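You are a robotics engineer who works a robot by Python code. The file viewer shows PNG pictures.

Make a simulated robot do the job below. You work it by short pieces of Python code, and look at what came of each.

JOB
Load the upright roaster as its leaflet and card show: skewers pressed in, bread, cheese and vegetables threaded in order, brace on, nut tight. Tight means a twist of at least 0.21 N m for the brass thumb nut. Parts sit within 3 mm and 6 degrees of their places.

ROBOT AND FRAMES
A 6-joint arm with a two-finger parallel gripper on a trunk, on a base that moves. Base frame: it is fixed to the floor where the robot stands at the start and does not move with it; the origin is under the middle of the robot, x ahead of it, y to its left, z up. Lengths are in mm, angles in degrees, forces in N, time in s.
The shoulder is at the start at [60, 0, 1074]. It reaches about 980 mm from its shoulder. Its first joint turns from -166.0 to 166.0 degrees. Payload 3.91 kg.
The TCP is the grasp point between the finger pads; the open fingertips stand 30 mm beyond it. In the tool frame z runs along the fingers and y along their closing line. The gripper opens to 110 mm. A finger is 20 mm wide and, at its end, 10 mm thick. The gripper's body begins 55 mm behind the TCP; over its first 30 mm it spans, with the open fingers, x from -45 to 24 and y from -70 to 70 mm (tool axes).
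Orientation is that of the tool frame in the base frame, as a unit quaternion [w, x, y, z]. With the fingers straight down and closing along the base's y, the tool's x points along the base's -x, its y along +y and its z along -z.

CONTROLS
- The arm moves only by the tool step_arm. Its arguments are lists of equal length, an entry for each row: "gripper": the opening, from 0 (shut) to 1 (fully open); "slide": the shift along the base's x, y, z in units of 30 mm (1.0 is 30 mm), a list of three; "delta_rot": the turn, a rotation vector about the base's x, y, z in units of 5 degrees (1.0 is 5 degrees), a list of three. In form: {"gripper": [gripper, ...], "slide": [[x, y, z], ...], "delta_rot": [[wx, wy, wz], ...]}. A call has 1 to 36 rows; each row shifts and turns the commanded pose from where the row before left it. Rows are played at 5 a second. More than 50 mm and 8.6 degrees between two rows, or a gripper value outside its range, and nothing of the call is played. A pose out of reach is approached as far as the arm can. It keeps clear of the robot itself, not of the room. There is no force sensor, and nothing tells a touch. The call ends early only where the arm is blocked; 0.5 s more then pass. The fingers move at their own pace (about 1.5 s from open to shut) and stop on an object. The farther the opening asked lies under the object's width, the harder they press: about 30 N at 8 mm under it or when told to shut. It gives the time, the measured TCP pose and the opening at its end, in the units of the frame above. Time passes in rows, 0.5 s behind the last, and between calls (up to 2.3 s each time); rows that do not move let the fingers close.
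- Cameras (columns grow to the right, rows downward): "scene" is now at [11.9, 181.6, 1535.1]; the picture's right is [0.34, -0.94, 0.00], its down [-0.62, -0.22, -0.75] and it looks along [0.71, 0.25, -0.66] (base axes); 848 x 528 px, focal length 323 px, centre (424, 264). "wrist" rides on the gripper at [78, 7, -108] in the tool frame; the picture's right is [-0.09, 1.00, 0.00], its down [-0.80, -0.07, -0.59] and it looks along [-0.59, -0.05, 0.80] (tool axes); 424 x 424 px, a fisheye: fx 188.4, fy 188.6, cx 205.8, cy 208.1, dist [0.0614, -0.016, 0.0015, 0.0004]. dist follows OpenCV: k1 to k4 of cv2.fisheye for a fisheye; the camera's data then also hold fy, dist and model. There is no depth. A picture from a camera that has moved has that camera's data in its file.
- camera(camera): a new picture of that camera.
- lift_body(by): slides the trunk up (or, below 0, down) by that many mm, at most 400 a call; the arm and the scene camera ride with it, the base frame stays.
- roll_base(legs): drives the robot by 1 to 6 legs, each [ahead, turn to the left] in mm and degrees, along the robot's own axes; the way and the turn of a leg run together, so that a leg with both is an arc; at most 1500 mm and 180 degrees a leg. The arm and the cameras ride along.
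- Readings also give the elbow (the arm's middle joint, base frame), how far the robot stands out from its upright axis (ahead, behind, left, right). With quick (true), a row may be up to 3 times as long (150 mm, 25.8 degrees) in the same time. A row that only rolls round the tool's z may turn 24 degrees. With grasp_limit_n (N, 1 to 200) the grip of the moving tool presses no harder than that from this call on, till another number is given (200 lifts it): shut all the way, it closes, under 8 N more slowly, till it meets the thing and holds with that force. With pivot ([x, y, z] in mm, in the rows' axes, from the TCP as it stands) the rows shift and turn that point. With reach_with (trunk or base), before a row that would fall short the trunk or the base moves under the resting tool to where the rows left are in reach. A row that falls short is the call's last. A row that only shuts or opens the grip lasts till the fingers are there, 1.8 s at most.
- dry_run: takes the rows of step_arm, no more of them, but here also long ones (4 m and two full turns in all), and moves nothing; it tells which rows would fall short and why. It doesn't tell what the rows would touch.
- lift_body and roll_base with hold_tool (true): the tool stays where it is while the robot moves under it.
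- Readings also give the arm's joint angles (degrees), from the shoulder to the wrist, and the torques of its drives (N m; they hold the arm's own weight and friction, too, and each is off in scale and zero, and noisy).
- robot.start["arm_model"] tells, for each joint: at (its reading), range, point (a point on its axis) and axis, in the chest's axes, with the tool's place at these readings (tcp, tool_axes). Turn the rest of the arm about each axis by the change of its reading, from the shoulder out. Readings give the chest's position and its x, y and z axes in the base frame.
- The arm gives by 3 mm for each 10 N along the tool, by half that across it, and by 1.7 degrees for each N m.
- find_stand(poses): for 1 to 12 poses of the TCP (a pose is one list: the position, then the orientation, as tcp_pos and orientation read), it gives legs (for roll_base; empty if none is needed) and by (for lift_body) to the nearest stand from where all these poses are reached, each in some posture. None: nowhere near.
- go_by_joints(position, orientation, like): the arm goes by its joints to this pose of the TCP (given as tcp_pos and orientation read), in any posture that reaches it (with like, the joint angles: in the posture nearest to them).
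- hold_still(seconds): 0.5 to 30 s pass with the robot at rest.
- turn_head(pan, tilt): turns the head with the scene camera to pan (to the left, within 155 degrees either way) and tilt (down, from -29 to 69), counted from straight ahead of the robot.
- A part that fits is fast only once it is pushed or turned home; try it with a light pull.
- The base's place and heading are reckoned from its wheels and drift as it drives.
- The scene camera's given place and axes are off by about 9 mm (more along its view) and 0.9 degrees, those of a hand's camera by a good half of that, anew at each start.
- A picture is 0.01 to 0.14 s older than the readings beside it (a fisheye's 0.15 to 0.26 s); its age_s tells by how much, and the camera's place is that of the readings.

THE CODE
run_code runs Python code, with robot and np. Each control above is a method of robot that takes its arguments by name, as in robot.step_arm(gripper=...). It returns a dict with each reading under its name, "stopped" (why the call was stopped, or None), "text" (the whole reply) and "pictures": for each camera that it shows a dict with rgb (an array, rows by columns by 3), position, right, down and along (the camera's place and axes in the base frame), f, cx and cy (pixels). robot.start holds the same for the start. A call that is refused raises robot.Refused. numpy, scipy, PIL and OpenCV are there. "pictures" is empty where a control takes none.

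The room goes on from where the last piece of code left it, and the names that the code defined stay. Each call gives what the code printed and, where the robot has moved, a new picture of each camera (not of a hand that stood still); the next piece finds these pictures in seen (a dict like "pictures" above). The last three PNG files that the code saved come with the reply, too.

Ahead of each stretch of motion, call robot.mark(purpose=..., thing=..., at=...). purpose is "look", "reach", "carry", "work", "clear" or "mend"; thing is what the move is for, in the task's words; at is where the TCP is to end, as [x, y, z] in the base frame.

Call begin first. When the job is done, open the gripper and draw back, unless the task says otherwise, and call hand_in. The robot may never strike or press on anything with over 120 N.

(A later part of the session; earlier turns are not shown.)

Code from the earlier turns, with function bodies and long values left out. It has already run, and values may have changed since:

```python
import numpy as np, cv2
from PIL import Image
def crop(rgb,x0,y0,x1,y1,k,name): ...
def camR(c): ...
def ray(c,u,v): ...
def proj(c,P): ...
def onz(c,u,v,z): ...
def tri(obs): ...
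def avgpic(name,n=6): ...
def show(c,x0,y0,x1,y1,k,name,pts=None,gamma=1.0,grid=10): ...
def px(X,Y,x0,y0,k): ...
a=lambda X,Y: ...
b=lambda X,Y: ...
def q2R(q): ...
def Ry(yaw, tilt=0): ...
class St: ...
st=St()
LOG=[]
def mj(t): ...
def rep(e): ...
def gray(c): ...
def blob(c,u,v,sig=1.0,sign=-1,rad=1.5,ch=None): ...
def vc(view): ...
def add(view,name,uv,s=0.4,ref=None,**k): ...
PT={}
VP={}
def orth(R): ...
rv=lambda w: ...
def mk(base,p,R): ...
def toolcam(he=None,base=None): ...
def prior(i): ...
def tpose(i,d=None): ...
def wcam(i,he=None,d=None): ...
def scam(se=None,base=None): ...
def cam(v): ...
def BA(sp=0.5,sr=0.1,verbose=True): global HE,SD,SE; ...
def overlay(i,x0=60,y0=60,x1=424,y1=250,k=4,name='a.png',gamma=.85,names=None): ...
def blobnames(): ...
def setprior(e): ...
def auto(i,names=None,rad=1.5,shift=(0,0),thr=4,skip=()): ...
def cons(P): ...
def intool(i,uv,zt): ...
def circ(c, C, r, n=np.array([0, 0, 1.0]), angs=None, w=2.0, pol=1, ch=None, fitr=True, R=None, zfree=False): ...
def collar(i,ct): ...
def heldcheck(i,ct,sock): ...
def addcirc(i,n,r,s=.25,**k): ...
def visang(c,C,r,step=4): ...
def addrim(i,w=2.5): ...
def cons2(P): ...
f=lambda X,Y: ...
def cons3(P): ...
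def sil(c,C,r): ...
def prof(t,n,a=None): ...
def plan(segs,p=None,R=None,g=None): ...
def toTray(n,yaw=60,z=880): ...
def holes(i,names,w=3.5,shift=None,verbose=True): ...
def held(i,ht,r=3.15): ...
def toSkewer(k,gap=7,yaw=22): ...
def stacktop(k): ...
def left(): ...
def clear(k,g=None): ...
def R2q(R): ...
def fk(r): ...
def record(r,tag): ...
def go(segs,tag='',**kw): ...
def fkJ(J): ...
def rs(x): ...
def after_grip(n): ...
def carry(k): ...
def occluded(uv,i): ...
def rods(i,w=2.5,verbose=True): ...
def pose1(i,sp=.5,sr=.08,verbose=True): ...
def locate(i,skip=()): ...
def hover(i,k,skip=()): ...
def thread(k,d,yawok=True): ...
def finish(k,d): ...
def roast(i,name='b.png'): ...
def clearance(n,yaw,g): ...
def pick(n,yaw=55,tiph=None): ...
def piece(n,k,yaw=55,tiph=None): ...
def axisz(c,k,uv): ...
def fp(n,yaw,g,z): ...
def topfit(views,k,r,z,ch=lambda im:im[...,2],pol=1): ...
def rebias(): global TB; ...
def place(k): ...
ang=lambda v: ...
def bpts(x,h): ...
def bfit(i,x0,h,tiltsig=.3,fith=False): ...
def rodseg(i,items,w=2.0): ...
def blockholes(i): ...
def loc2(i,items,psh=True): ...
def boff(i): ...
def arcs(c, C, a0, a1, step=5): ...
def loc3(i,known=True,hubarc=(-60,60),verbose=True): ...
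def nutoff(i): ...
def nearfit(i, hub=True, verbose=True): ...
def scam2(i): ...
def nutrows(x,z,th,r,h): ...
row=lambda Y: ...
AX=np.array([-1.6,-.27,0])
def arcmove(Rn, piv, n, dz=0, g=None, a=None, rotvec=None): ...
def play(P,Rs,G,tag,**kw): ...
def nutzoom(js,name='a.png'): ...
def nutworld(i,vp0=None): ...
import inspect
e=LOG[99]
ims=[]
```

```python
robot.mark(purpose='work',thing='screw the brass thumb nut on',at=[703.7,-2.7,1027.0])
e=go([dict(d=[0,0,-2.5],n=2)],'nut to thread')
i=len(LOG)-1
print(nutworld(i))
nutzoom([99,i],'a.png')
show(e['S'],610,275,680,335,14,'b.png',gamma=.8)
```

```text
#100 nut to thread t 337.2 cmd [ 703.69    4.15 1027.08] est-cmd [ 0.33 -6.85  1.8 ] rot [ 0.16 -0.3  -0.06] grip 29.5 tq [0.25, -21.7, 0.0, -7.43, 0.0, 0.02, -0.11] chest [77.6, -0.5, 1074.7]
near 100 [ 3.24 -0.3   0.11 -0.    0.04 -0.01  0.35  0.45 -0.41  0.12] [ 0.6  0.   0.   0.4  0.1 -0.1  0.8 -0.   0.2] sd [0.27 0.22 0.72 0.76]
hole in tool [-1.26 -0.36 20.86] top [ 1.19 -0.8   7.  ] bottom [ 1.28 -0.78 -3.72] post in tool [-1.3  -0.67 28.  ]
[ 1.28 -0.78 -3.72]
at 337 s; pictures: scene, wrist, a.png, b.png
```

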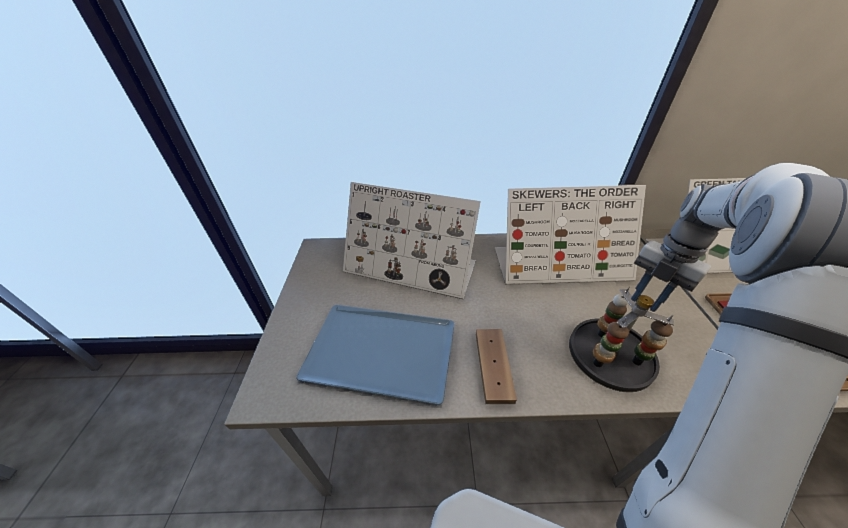

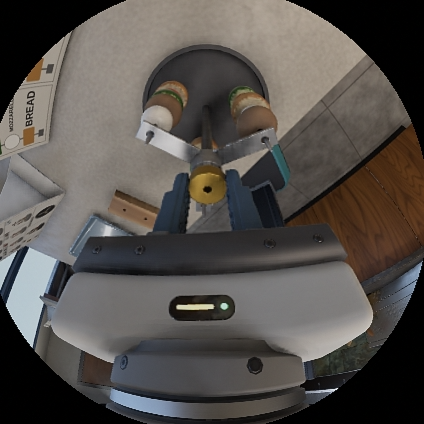

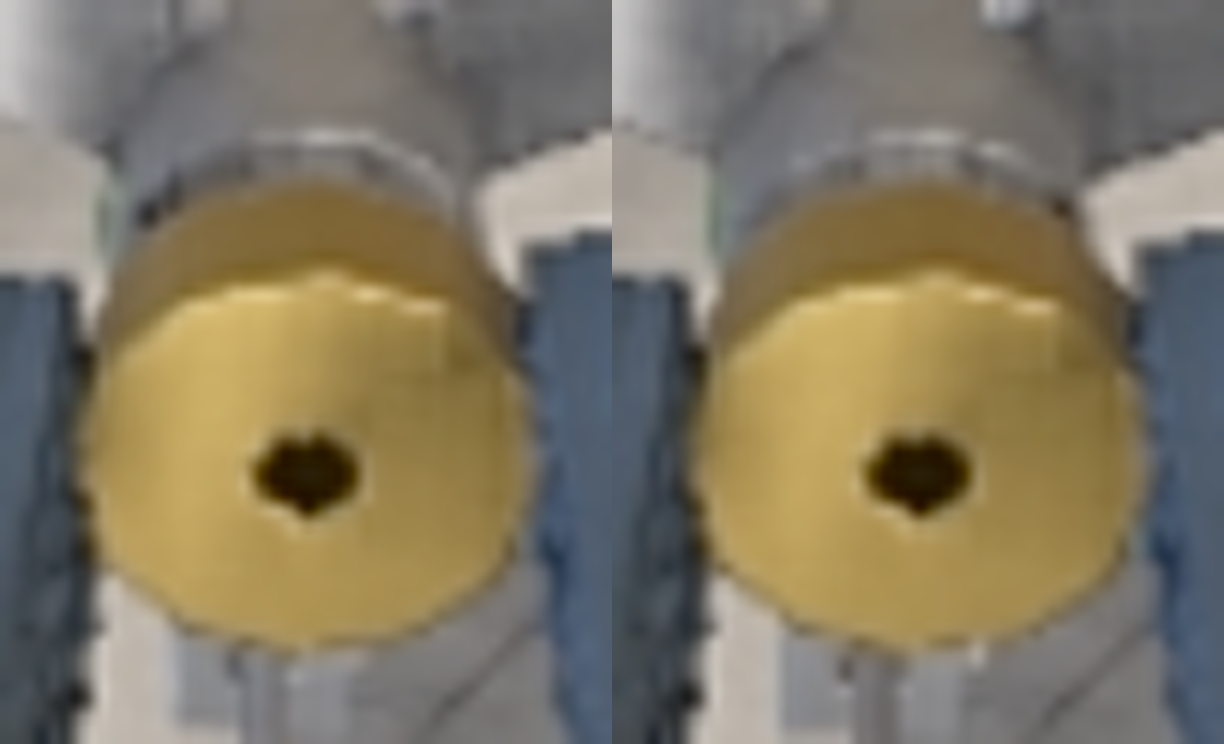

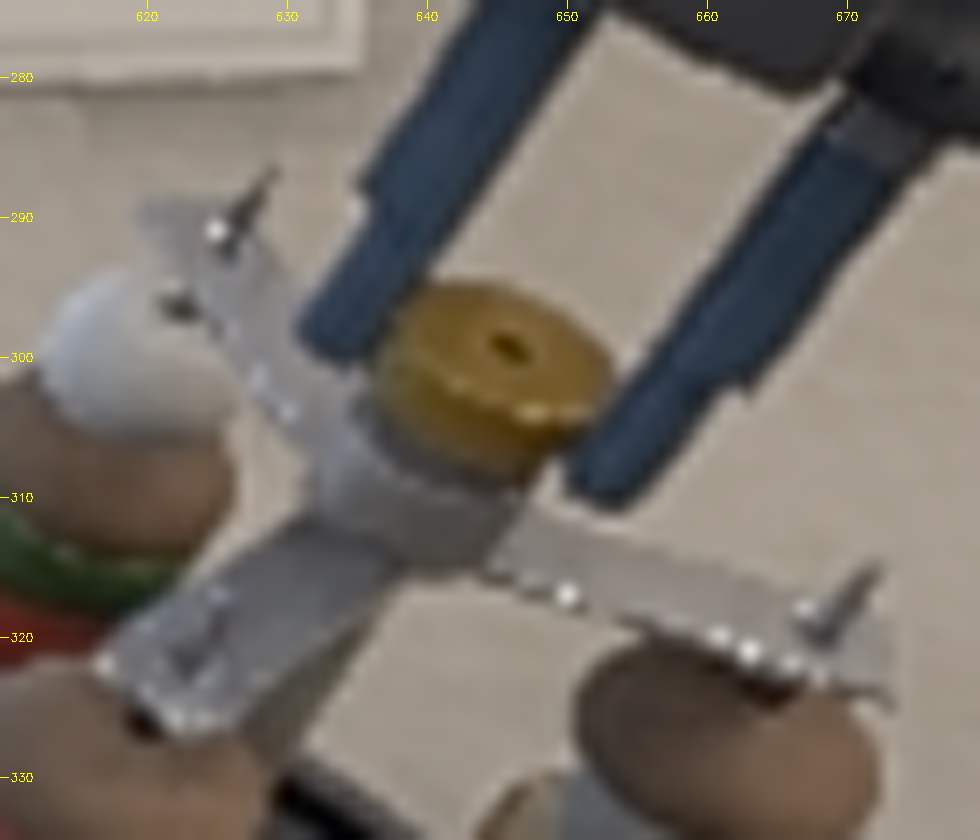

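```python
robot.mark(purpose='work',thing='screw the brass thumb nut on',at=[697.5,0.0,1026.5])
PIV=np.array([2.3,0,31.0])
P,Rs,G=arcmove(None,PIV,23,dz=-0.5,a=4,rotvec=[0,0,-160])
print(P[-1])
e=play(P,Rs,G,'turn nut 1a')
i=len(LOG)-1
nutzoom([100,i],'a.png')
show(e['S'],610,275,680,335,14,'b.png',gamma=.8)
try: print(nutworld(i))
except Exception as ex: print('fit',ex)
```

```text
[ 696.39    5.44 1026.58]
#101 turn nut 1a t 342.0 cmd [ 696.39    5.44 1026.58] est-cmd [-0.46 -6.83  1.14] rot [0.19 0.29 0.06] grip 29.5 tq [0.4, -18.77, 0.01, -8.24, -0.15, -1.0, -0.15] J7 -1.7 chest [77.3, -0.5, 1074.5]
near 101 [ 0.72  1.08 -0.09  0.08 -0.02  0.21  1.55  0.45  0.31 -1.06] [-0.  -0.8 -0.6  0.2  0.9 -1.3 -1.6] sd [0.51 0.25 0.72 0.8 ]
hole in tool [-1.84 -0.04 20.86] top [ 1.1  -0.23  5.74] bottom [ 1.01 -0.17 -4.98] post in tool [ 0.32  0.17 26.29]
[ 1.01 -0.17 -4.98]
at 342 s; pictures: scene, wrist, a.png, b.png
```

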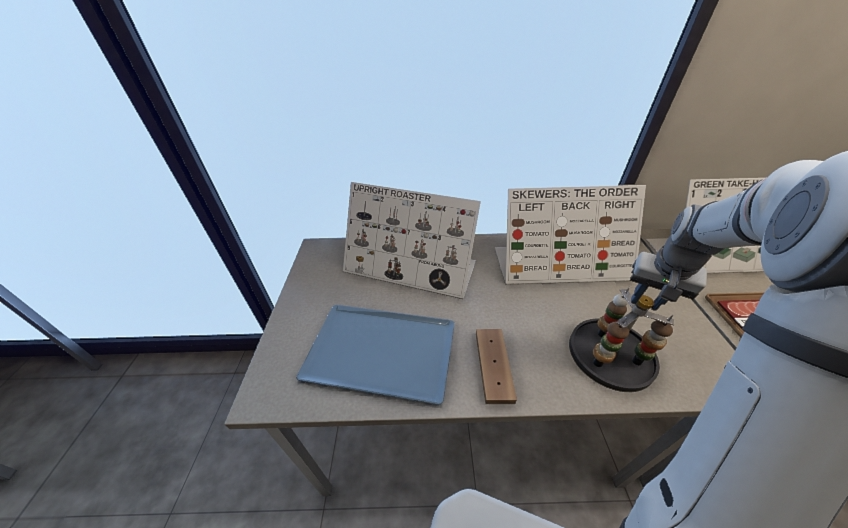

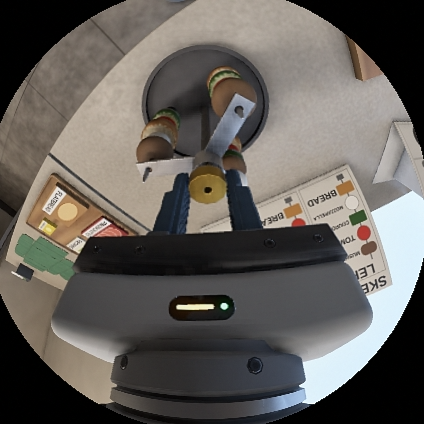

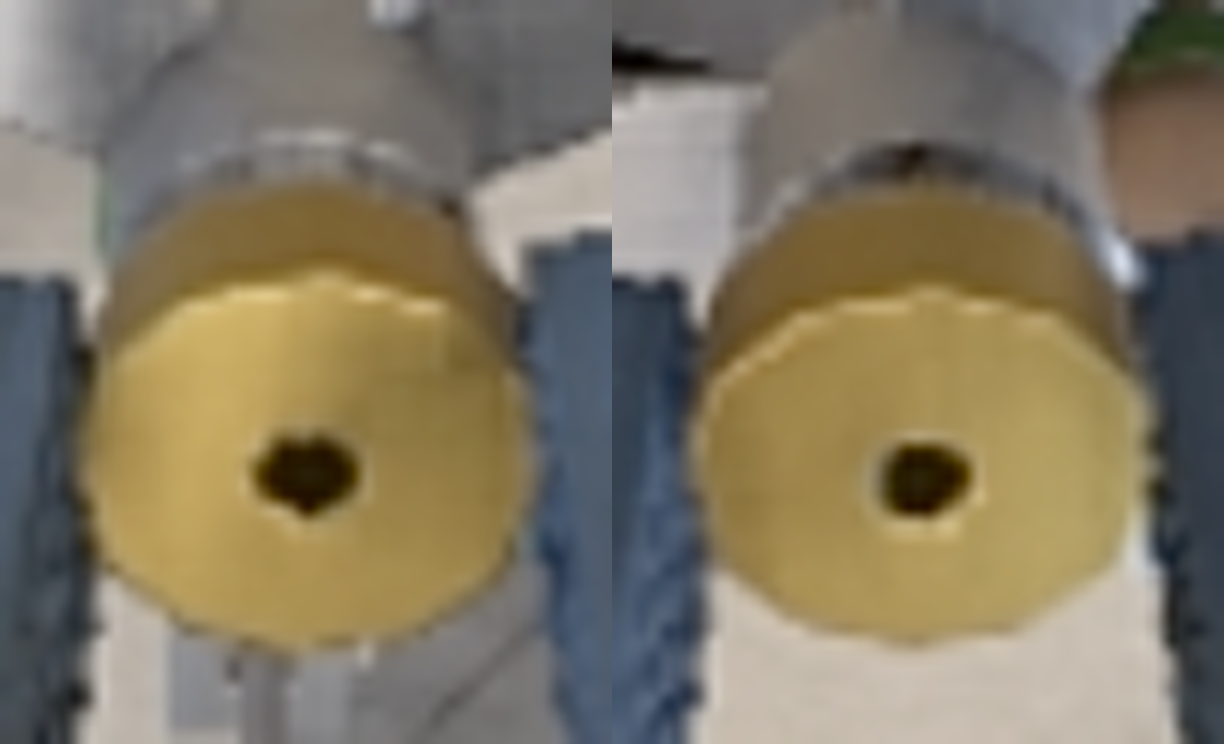

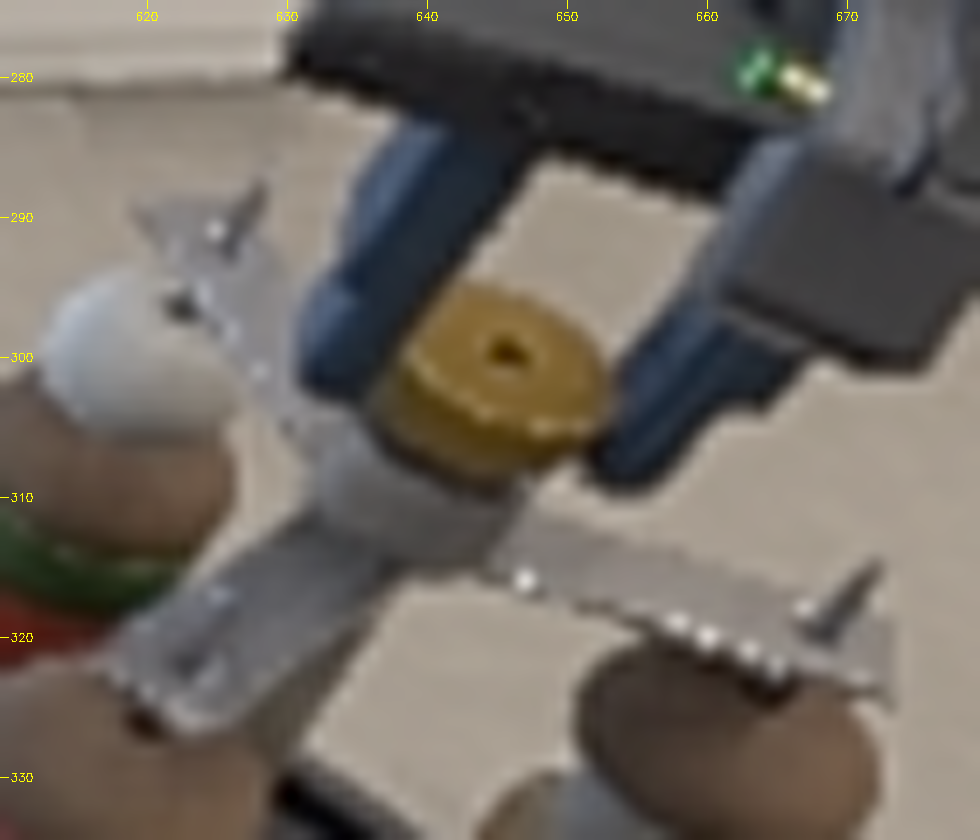

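```python
robot.mark(purpose='work',thing='screw the brass thumb nut on',at=[702.5,-4.0,1025.6])
P,Rs,G=arcmove(None,np.array([2.1,0,31.0]),23,dz=-1.0,a=4,rotvec=[0,0,-160])
print(P[-1])
e=play(P,Rs,G,'turn nut 1b')
i=len(LOG)-1
nutzoom([101,i],'a.png')
show(e['S'],610,275,680,335,14,'b.png',gamma=.8)
try: print(nutworld(i))
except Exception as ex: print('fit',ex)
```

```text
[ 704.07    6.8  1025.58]
#102 turn nut 1b t 346.8 cmd [ 704.07    6.8  1025.58] est-cmd [-0.26 -7.21  1.74] rot [ 0.1  -0.1  -0.05] grip 29.5 tq [2.17, -19.2, 0.05, -7.23, -0.54, -0.24, -0.07] J7 162.0 chest [78.1, -0.6, 1074.9]
near 102 [ 3.58  1.27  0.21  0.05  0.13  0.18  0.14  0.42 -0.76 -0.76] [ 0.4 -1.1  9.   6.3 -6.3  0.   0.9 -0.4] sd [0.42 0.24 0.75 0.95]
hole in tool [-1.75 -0.15 20.86] top [ 0.6  -0.94  5.64] bottom [ 0.63 -0.9  -5.07] post in tool [-0.89 -1.23 26.45]
[ 0.63 -0.9  -5.07]
at 347 s; pictures: scene, wrist, a.png, b.png
```

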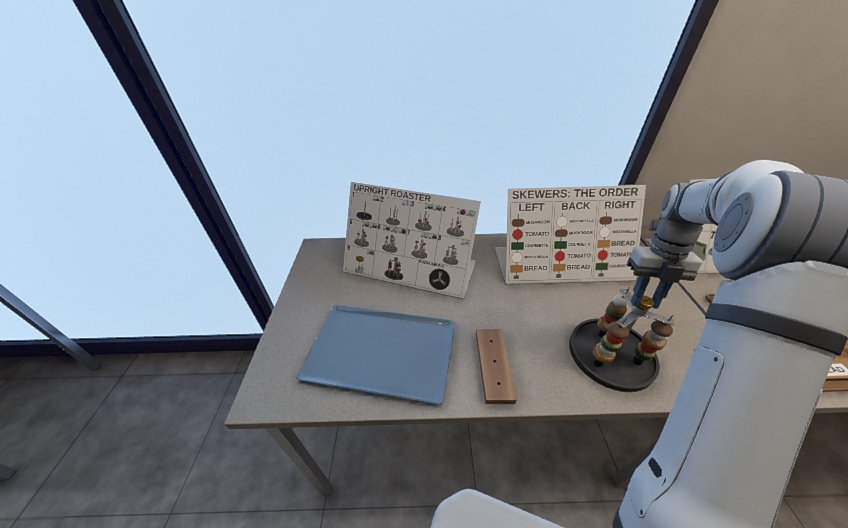

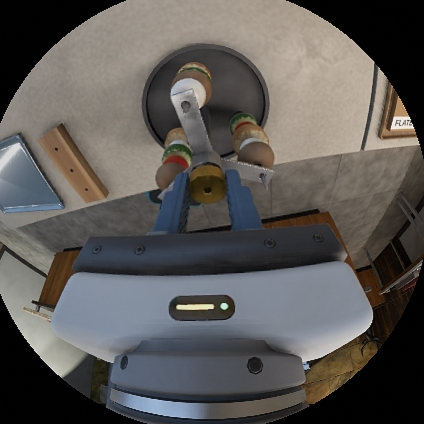

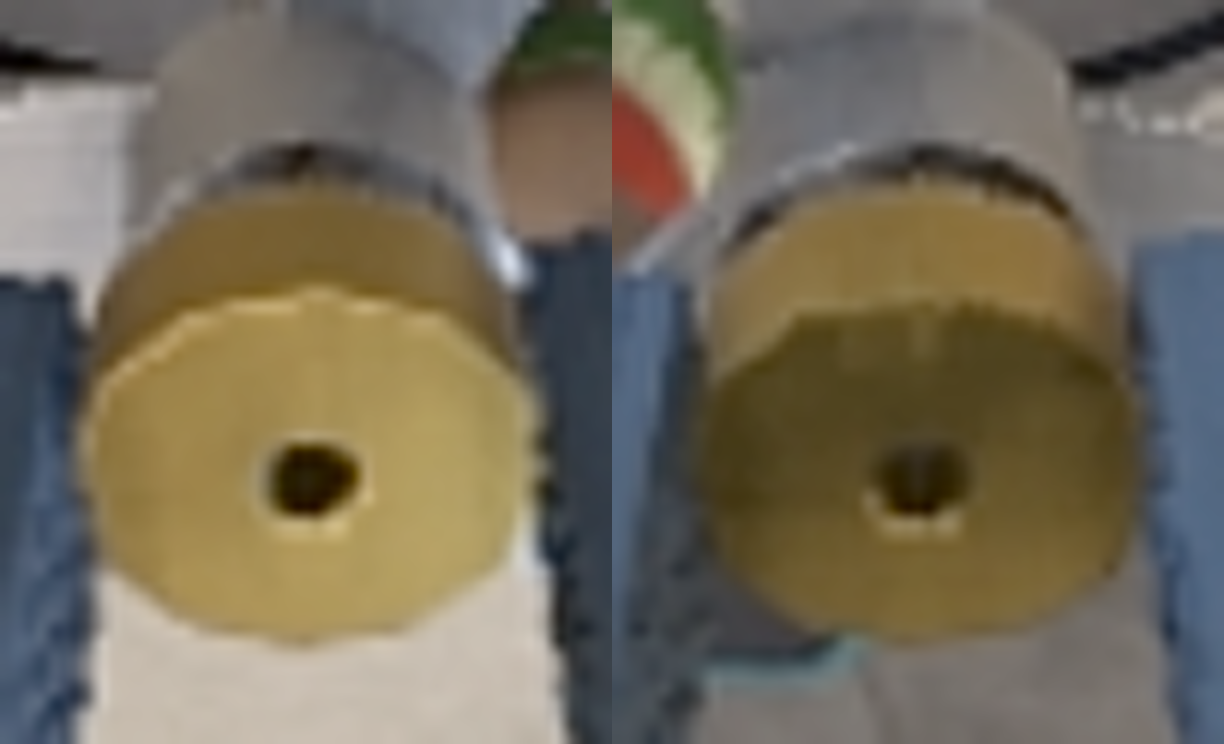

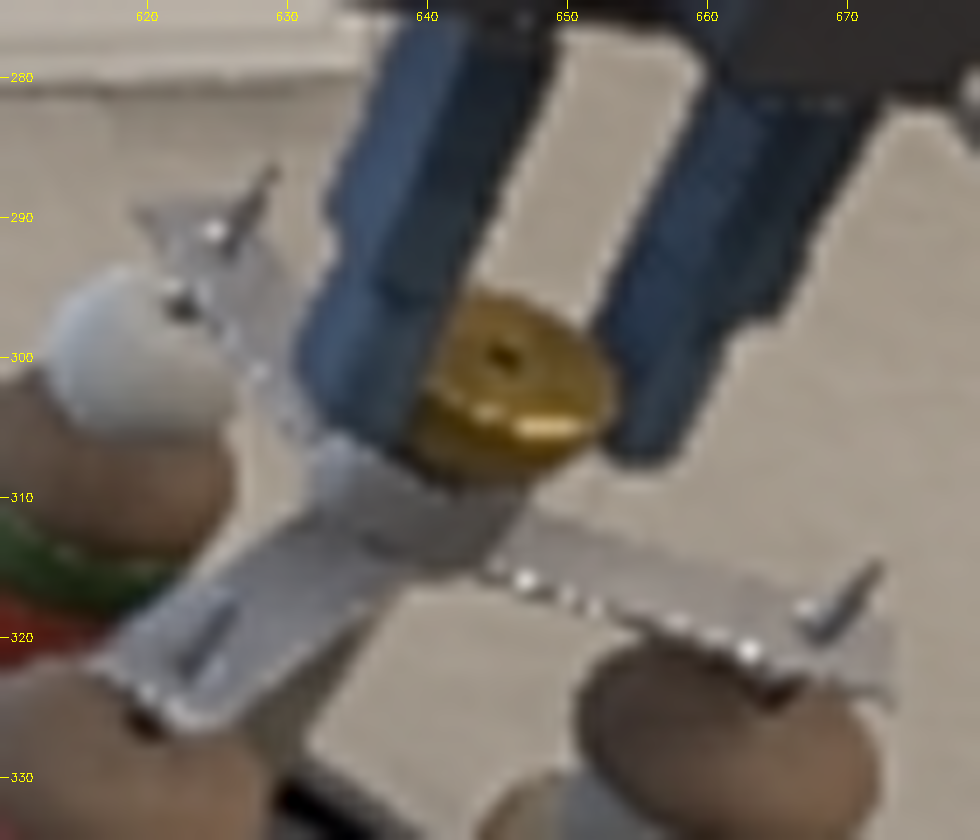

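```python
print(LOG[102]['r'])
def rect(c,C,R,half=22,k=14,gamma=.7):
    u=np.arange(-half*k,half*k)/k;X,Y=np.meshgrid(u,u)
    Pw=C+X[...,None]*R[:,0]+Y[...,None]*R[:,1]
    uv=proj(c,Pw.reshape(-1,3)).reshape(X.shape+(2,)).astype(np.float32)
    im=cv2.remap(c['rgb'].astype(np.float32),uv[...,0],uv[...,1],cv2.INTER_CUBIC)
    return (255*(np.clip(im,0,255)/255)**gamma).astype(np.uint8)
ims=[]
for j,th,C in [(96,0,(-1.4,-.3,21)),(99,11.4,(-1.36,-.3,20.86)),(101,14,(-1.84,-.1,20.86))]:
    tc_=toolcam(base=LOG[j]['W']);Q=rv([0,th,0]);ims.append(rect(tc_,np.array(C),np.c_[Q[:,1],-Q[:,0]]))
Image.fromarray(np.hstack(ims)).save('a.png')
print([robot.camera(camera='wrist').get('joint torques') for _ in range(5)])
c=LOG[93]['W'];show(c,170,130,245,205,12,'b.png',gamma=.8)
```

```text
{'stopped': None, 'time_s': 346.8, 'tcp_pos': [703.2, -0.0, 1026.8], 'orientation': [0.015, 0.98, 0.172, -0.095], 'grip_width': 29.5, 'joint angles': [8.6, 35.6, 0.0, 84.0, -3.9, 70.9, 162.0], 'joint torques': [2.17, -19.2, 0.05, -7.23, -0.54, -0.24, -0.07], 'elbow': [400.4, 10.2, 1376.6], "joints allow a turn about the tool's z of": [10.0, -330.0], 'trunk travel left (down, up)': [-499.0, 111.0], 'robot x, y, heading': [83.5, -1.1, 9.0], 'stands out': [742.0, 260.0, 269.0, 263.0], 'chest position': [78.1, -0.6, 1074.9], 'chest axes': [[0.9878, 0.1556, 0.0003], [-0.1556, 0.9878, -0.0003], [-0.0004, 0.0003, 1.0]], 'head pan, tilt': [19.7, 41.2]}
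[None, None, None, None, None]
at 347 s; pictures: a.png, b.png
```

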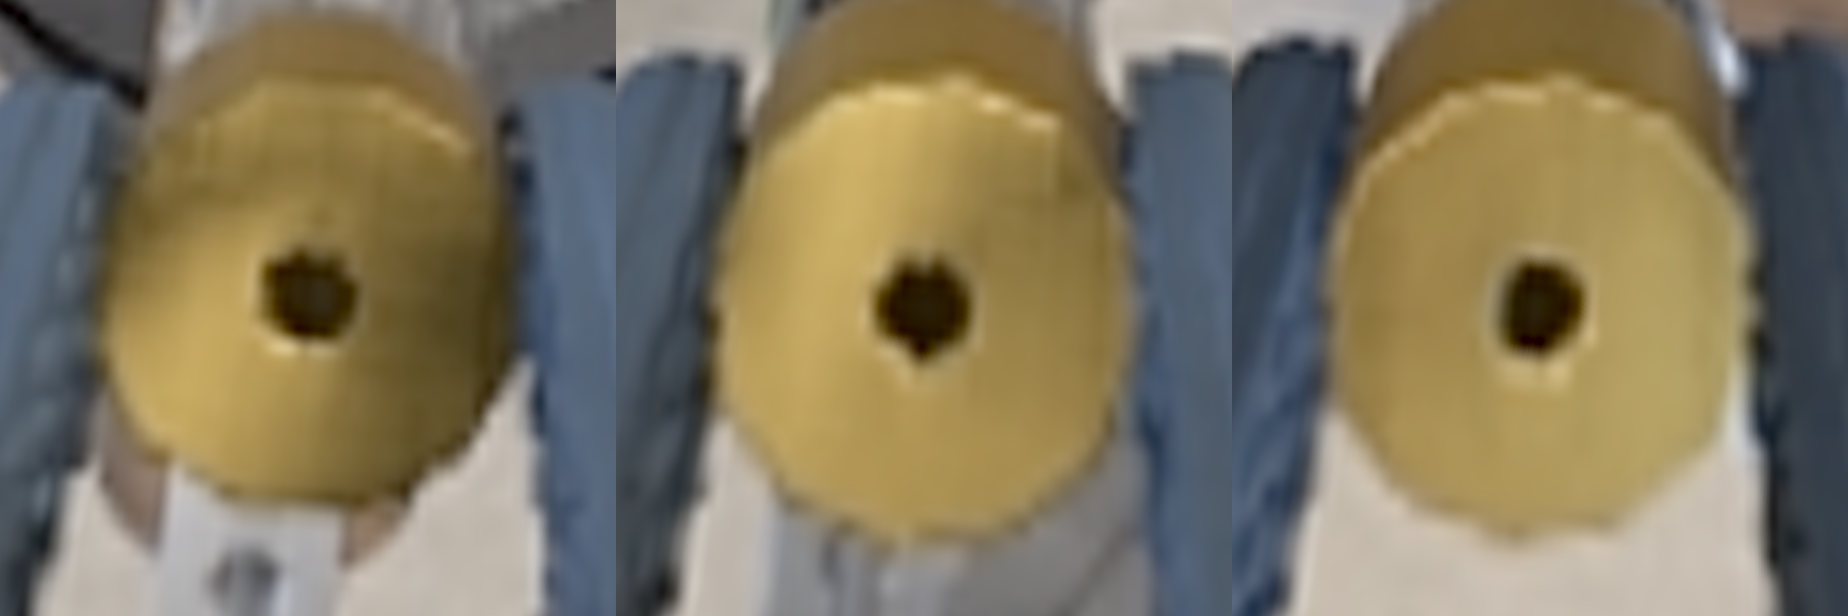

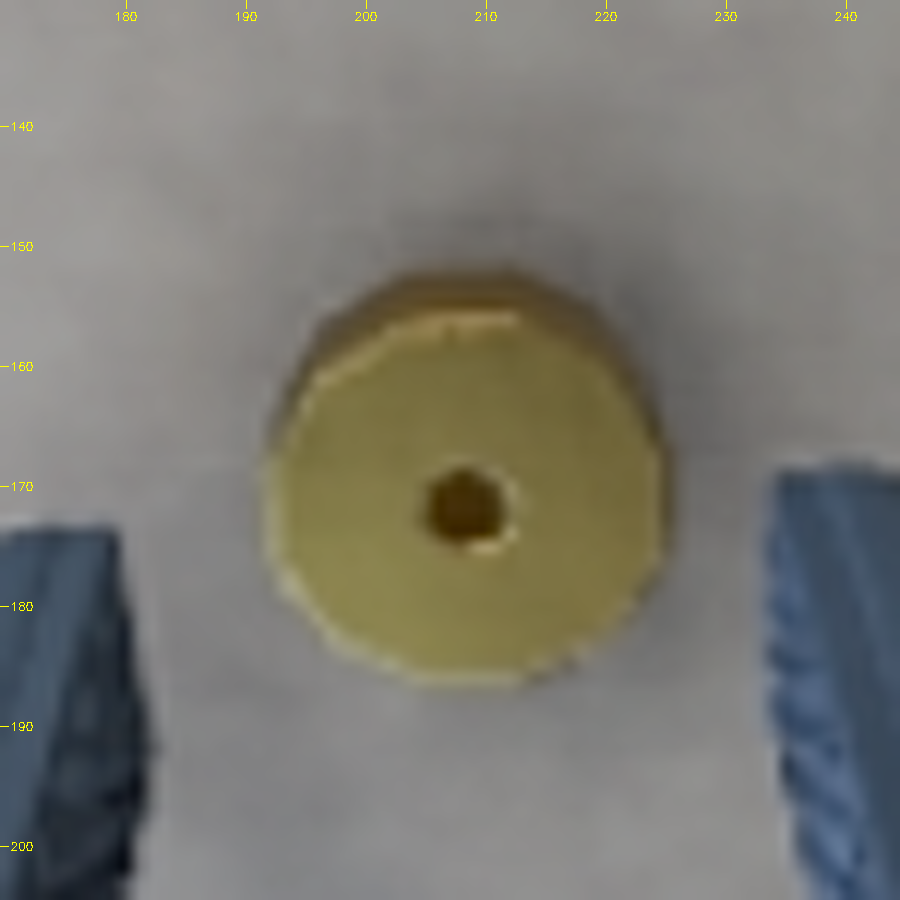

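```python
from scipy.ndimage import map_coordinates,gaussian_filter1d
def outline(c,C,R,a0,a1,ch=lambda im:im[...,0]-im[...,2],r0=13,r1=18.5):
    im=ch(c['rgb'].astype(float));A=np.arange(a0,a1,2.);rr=np.arange(r0,r1,.05);o=[]
    for a in A:
        Pw=C+np.outer(rr,np.cos(np.radians(a))*R[:,0]+np.sin(np.radians(a))*R[:,1]);uv=proj(c,Pw)
        v=map_coordinates(im,[uv[:,1],uv[:,0]],order=3);d=-np.gradient(gaussian_filter1d(v,4));k=np.argmax(d[8:-8])+8;o.append(rr[k])
    return A,np.array(o)
def harm(A,o):
    a=np.radians(A);res=[]
    for N in [8,10,12,14,16]:
        M=np.c_[np.ones_like(a),np.cos(a),np.sin(a),np.cos(2*a),np.sin(2*a),np.cos(N*a),np.sin(N*a)];x=np.linalg.lstsq(M,o,rcond=None)[0]
        res.append((N,round(np.hypot(*x[-2:]),2),round(np.degrees(np.arctan2(x[-1],x[-2]))/N,1),round(np.std(M@x-o),2)))
    return res
c=LOG[93]['W'];tc_=toolcam(base=c);o_,d_=ray(tc_,208.2,171.7);C=o_+d_*(49.5-o_[2])/d_[2]
A,o=outline(tc_,C,np.eye(3),70,290);print(harm(A,o),o.mean())
for j,th,C in [(96,0,(-1.4,-.3,21)),(99,11.4,(-1.36,-.3,20.86)),(101,14,(-1.84,-.1,20.86)),(102,14,(-1.84,-.1,20.86))]:
    tc_=toolcam(base=LOG[j]['W']);A,o=outline(tc_,np.array(C),rv([0,th,0]),105,255);print(j,harm(A,o),o.mean())
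```

```text
[(8, np.float64(0.03), np.float64(-1.5), np.float64(0.16)), (10, np.float64(0.09), np.float64(8.0), np.float64(0.15)), (12, np.float64(0.14), np.float64(-12.6), np.float64(0.13)), (14, np.float64(0.06), np.float64(-11.5), np.float64(0.16)), (16, np.float64(0.02), np.float64(-8.5), np.float64(0.16))] 15.569090909090948
96 [(8, np.float64(0.77), np.float64(-19.3), np.float64(0.87)), (10, np.float64(0.73), np.float64(14.9), np.float64(0.87)), (12, np.float64(0.12), np.float64(4.8), np.float64(1.0)), (14, np.float64(0.3), np.float64(10.7), np.float64(0.98)), (16, np.float64(0.56), np.float64(5.0), np.float64(0.92))] 14.975333333333362
99 [(8, np.float64(0.03), np.float64(-4.2), np.float64(0.18)), (10, np.float64(0.03), np.float64(4.2), np.float64(0.18)), (12, np.float64(0.2), np.float64(6.4), np.float64(0.11)), (14, np.float64(0.09), np.float64(8.2), np.float64(0.16)), (16, np.float64(0.03), np.float64(-5.1), np.float64(0.18))] 16.119333333333383
101 [(8, np.float64(0.1), np.float64(-17.7), np.float64(0.33)), (10, np.float64(0.19), np.float64(-14.1), np.float64(0.31)), (12, np.float64(0.18), np.float64(4.4), np.float64(0.31)), (14, np.float64(0.15), np.float64(9.3), np.float64(0.32)), (16, np.float64(0.2), np.float64(-7.2), np.float64(0.3))] 15.900666666666709
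102 [(8, np.float64(0.17), np.float64(-13.4), np.float64(0.22)), (10, np.float64(0.14), np.float64(9.8), np.float64(0.23)), (12, np.float64(0.2), np.float64(3.7), np.float64(0.21)), (14, np.float64(0.13), np.float64(-7.9), np.float64(0.23)), (16, np.float64(0.06), np.float64(8.3), np.float64(0.25))] 15.99266666666671
at 347 s; pictures: none, as the robot has not moved
```

```python
robot.mark(purpose='work',thing='wind the hand back round the thumb nut for the next stroke',at=[700.0,-1.5,1023.0])
Q0=np.array([700.0,5.3,0]);ZT=1023.0
R0=st.R.copy();piv=np.array([1.0,0,26.]);Pw=st.p+R0@piv
Rend=Ry(151);Pend=np.r_[Q0[:2],ZT];Pw1=Pend+Rend@piv*np.array([0,0,1])
P=[st.p.copy(),st.p.copy()];Rs=[R0,R0];G=[42/110]
n=16
for k in range(1,n+1):
    u=prof(k,n,3);Q=Ry(-160+311*u)@rv([0,-11.2*(1-u),0]);pv=np.array([1.0*(1-u),0,26.])
    Rs.append(Q);P.append(Pw+(Pw1-Pw)*u-Q@pv);G.append(42/110)
print(np.abs(Ry(-160)@rv([0,-11.2,0])-R0).max(),Pw,Pw1,P[-1])
e=play(P,Rs,G,'wind back 1',quick=True)
i=len(LOG)-1
show(e['W'],150,130,265,245,8,'a.png',gamma=.7)
show(e['S'],610,275,680,335,14,'b.png',gamma=.8)
```

```text
1.4432899320127035e-15 [700.25   5.41 999.88] [700.    5.3 997. ] [ 700.     5.3 1023. ]
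#103 wind back 1 t 350.9 cmd [ 700.     5.3 1023. ] est-cmd [ 0.36 -8.36 -0.29] rot [0.11 0.12 0.2 ] grip 42.4 tq [0.43, -20.55, -0.02, -7.51, 0.01, -0.04, -0.05] J7 -152.5 chest [78.3, -0.7, 1075.2]
at 351 s; pictures: scene, wrist, a.png, b.png
```

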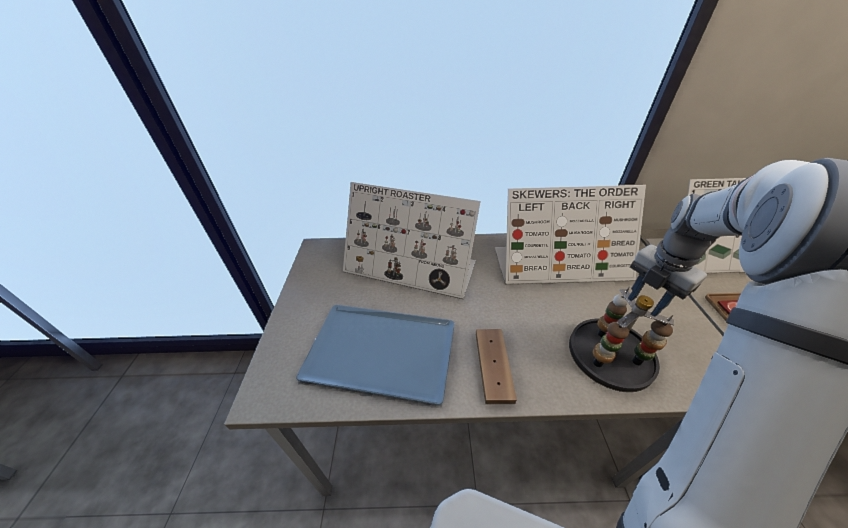

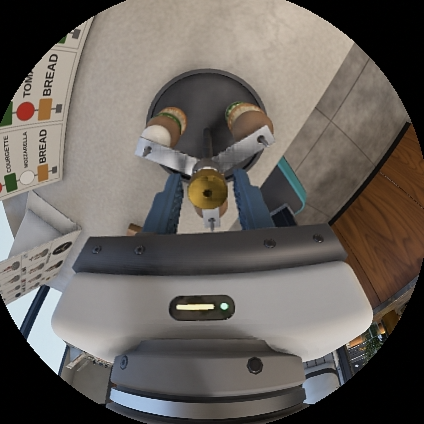

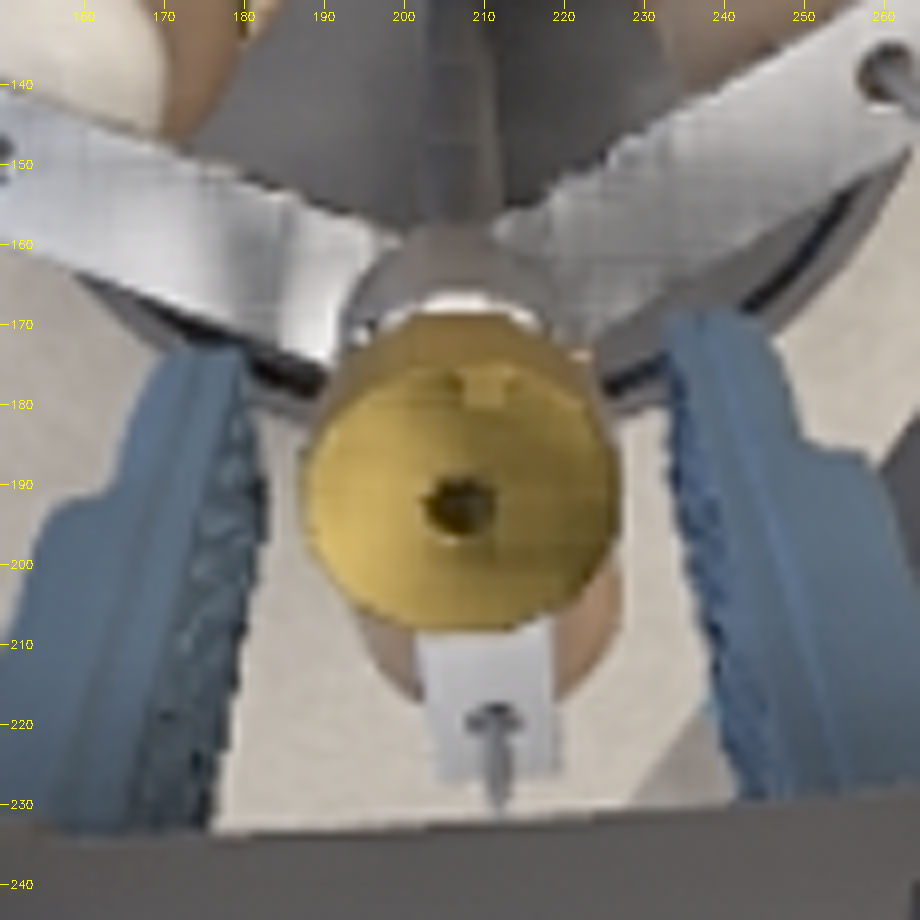

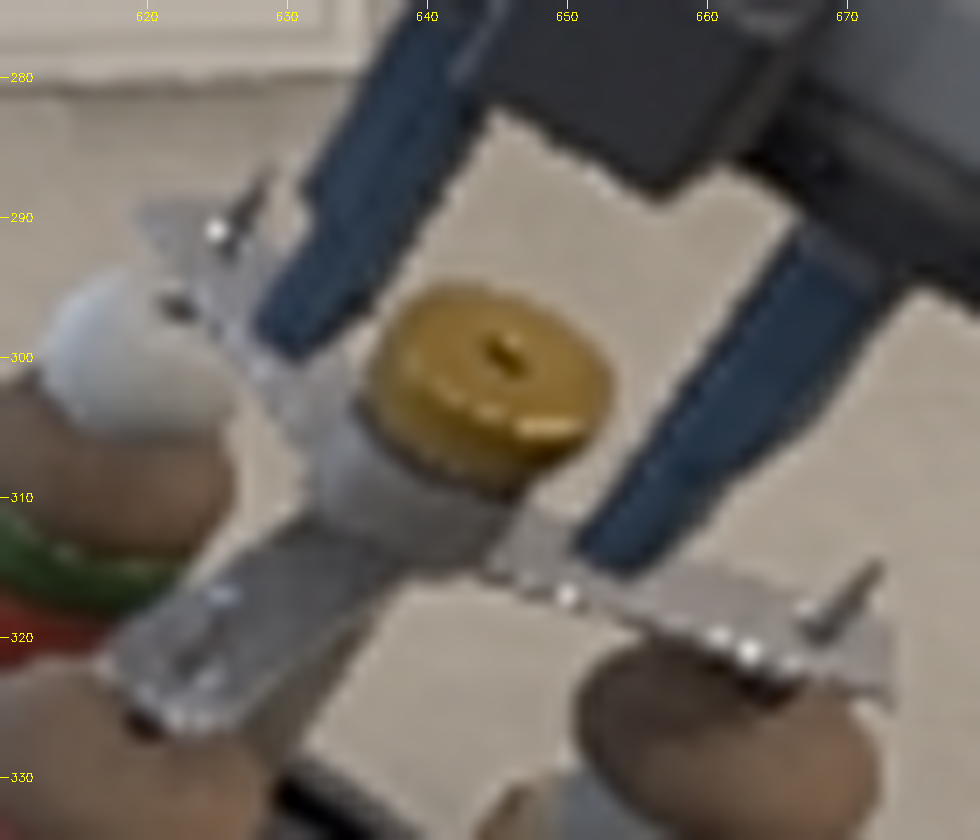

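```python
def nutstat(i,verbose=True):
    p,R=prior(i);VP[i]=np.r_[-R@AX+Ry(22)@AX+[0,.3,0],0,0,0]
    loc3(i,hubarc=None,verbose=False);x=nearfit(i,hub=False,verbose=verbose);p,R=tpose(i)
    ctr=np.r_[PT['psh'][:2]+x[6:8],970.3+x[8]]
    tc_=toolcam(base=LOG[i]['W'])
    # hole
    C0=R.T@(np.r_[ctr[:2],NZ]-p);h,r,rms=held(i,C0,3.1)
    o,d=ray(cam(i),*proj(tc_,h));s=((ctr[:2]-o[:2])@d[:2])/(d[:2]@d[:2]);top=o+s*d
    A,oo=outline(tc_,h,np.eye(3),100,260);a=np.radians(A)
    M=np.c_[np.ones_like(a),np.cos(a),np.sin(a),np.cos(12*a),np.sin(12*a)];y=np.linalg.lstsq(M,oo,rcond=None)[0]
    print(i,'post axis in true tool',R.T@(np.r_[ctr[:2],top[2]]-p)-AX,'hole px',proj(tc_,h),'hole in true tool',h-AX,'nut top',top,'over plate',top[2]-ctr[2],'outline',y[:3],'vertex',np.degrees(np.arctan2(y[4],y[3]))/12,np.hypot(y[3],y[4]),'tcp',p,'est',LOG[i]['pp'])
    return x
NZ=1007.
x=nutstat(103)
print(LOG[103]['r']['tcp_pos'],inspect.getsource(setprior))
for j in [96,100,101,102]:
    print(j,LOG[j]['pp'],VP[j],LOG[j]['r']['tcp_pos'])
```

```text
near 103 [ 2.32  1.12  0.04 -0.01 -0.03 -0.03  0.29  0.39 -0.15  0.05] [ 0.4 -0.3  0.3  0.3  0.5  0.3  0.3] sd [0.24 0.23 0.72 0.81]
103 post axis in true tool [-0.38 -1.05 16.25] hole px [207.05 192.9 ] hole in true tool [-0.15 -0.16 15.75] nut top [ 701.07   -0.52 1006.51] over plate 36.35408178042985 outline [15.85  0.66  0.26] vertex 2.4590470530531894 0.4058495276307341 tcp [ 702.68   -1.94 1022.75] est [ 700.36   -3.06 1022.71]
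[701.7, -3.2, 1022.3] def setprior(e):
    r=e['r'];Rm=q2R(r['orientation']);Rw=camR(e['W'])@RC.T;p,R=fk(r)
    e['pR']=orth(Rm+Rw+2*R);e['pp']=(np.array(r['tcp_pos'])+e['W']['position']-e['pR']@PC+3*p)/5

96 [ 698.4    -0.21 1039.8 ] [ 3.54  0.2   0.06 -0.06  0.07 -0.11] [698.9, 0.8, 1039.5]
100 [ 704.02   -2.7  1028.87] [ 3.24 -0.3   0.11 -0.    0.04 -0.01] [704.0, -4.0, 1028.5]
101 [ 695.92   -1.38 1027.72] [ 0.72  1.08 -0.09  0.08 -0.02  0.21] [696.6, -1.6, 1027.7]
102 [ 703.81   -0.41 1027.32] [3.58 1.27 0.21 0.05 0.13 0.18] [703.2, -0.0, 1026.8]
at 351 s; pictures: none, as the robot has not moved
```

```python
YAW=151.
def rollrows(y0,y1,dp,g,n,a=3):
    P=[];Rs=[];G=[]
    for k in range(1,n+1):
        u=prof(k,n,a);P.append(np.array(dp,float)*u);Rs.append(Ry(y0+(y1-y0)*u));G.append(g/110)
    return P,Rs,G
def turn(y1,dz,tag,pre=None,close=True,n=None,a=3,**kw):
    global YAW
    P=[st.p.copy()];Rs=[st.R];G=[]
    if pre is not None: P.append(P[-1]+pre);Rs.append(st.R);G.append(st.g/110)
    if close:
        for _ in range(2): P.append(P[-1].copy());Rs.append(st.R);G.append(0.)
    n=n or int(np.ceil(abs(y1-YAW)/21))+a
    p,r,g=rollrows(YAW,y1,[0,0,dz],0,n,a);b=P[-1];P+=[b+q for q in p];Rs+=r;G+=g
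    e=play(P,Rs,G,tag,quick=True,**kw);YAW=y1;return e
def windback(y1,dp,tag):
    global YAW
    P=[st.p.copy(),st.p.copy()];Rs=[st.R,st.R];G=[42/110]
    p,r,g=rollrows(YAW,y1,dp,42,int(np.ceil(abs(y1-YAW)/24))+3,3);P+=[st.p+q for q in p];Rs+=r;G+=g
    e=play(P,Rs,G,tag,quick=True);YAW=y1;return e
robot.mark(purpose='work',thing='screw the brass thumb nut down',at=[700.3,-2.2,1021.7])
e=turn(-166,-1.0,'turn nut 2',pre=np.array([-.1,.9,0]),grasp_limit_n=15)
i=len(LOG)-1
nutzoom([103,i],'a.png')
show(e['S'],610,275,680,335,14,'b.png',gamma=.8)
NZ=1005.5
try: nutstat(i)
except Exception as ex: print('fit',ex)
```

```text
#104 turn nut 2 t 356.1 cmd [ 699.9    6.2 1022. ] est-cmd [-0.21 -7.84  0.  ] rot [0.09 0.22 0.14] grip 29.4 tq [0.63, -18.85, 0.01, -8.57, -0.15, -0.72, -0.06] J7 164.7 chest [77.9, -0.7, 1074.9]
near 104 [ 3.32  1.06  0.24  0.2   0.02  0.1   0.47 -0.16 -0.99 -0.13] [  0.3   3.6 -10.8  -0.2   0.9  -1.   -2.1   1.1] sd [0.6  0.43 0.75 0.92]
104 post axis in true tool [ 0.45 -0.16 16.87] hole px [206.85 191.48] hole in true tool [ 0.53 -0.26 16.75] nut top [ 701.71   -0.25 1005.38] over plate 36.064886299455 outline [15.74  0.12  0.34] vertex -1.7532404725661912 0.29195606300490295 tcp [ 703.02   -0.57 1022.24] est [ 699.69   -1.64 1022.  ]
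at 356 s; pictures: scene, wrist, a.png, b.png
```

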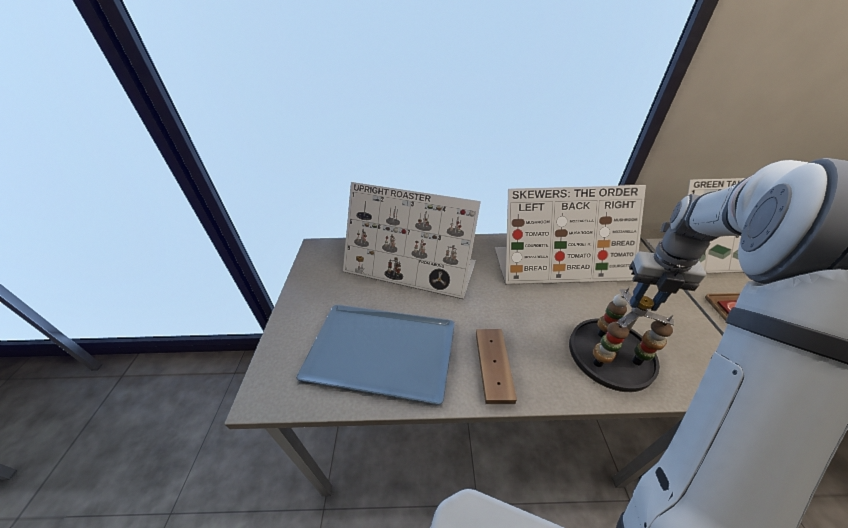

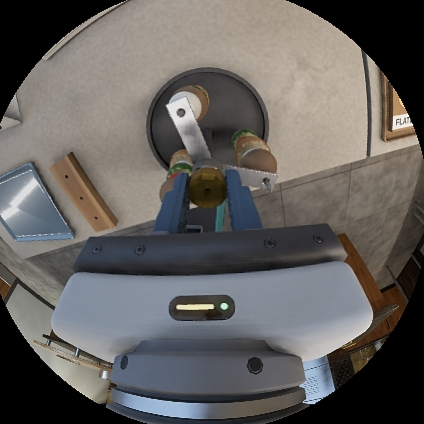

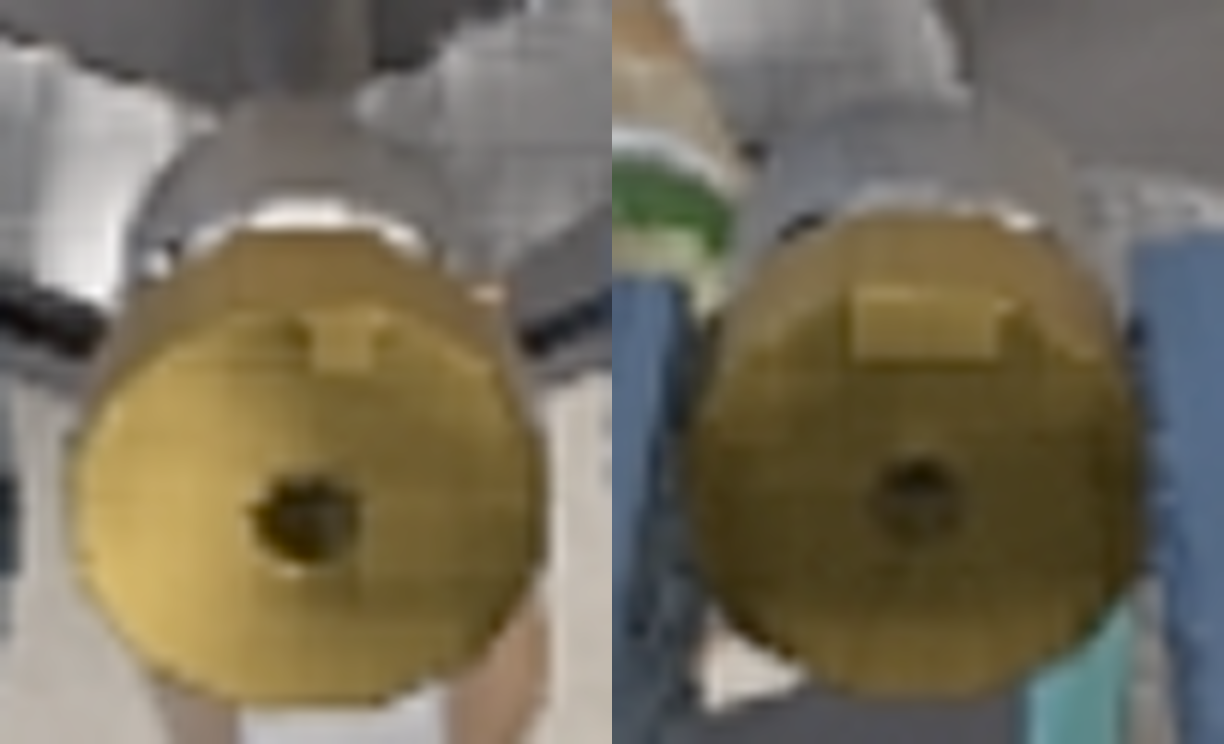

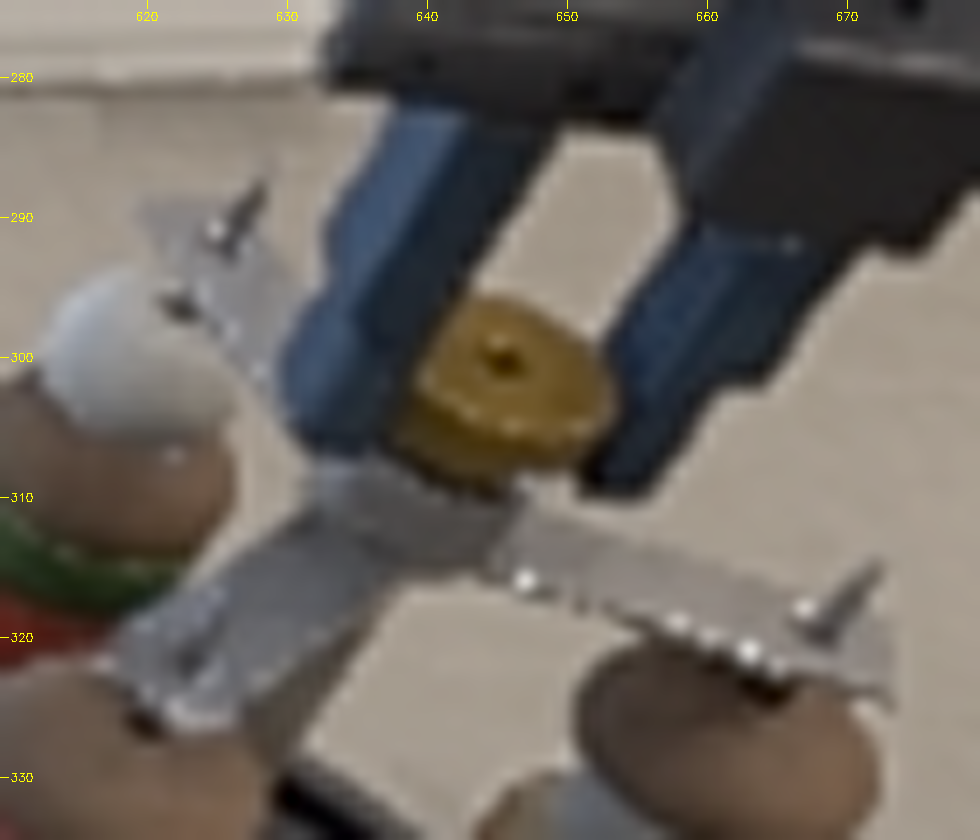

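```python
def ring(C,r,n=40):
    a=np.linspace(0,2*np.pi,n,endpoint=False);return np.array(C)+np.c_[r*np.cos(a),r*np.sin(a),0*a]
ims=[]
for j in [95,96,103]:
    im=LOG[j]['S']['rgb'][285:318,630:663];im=(255*(im/255.)**.7).astype(np.uint8);ims.append(cv2.resize(im,None,fx=18,fy=18,interpolation=cv2.INTER_LANCZOS4))
Image.fromarray(np.hstack(ims)).save('a.png')
S=np.mean([LOG[j]['S']['rgb'].astype(float) for j in range(96,105)],0)
show(S.astype(np.uint8),340,235,420,285,14,'b.png',grid=0)
ims=[]
for j in [40,60,86]:
    c=scam2(j);u=proj(c,PT['nut']).astype(int);print(j,u)
    im=LOG[j]['S']['rgb'][u[1]-14:u[1]+16,u[0]-15:u[0]+15];im=(255*(im/255.)**.8).astype(np.uint8);ims.append(cv2.resize(im,None,fx=18,fy=18,interpolation=cv2.INTER_LANCZOS4))
Image.fromarray(np.hstack(ims)).save('c.png')
```

```text
40 [273 360]
60 [273 360]
86 [273 360]
at 356 s; pictures: a.png, b.png, c.png
```

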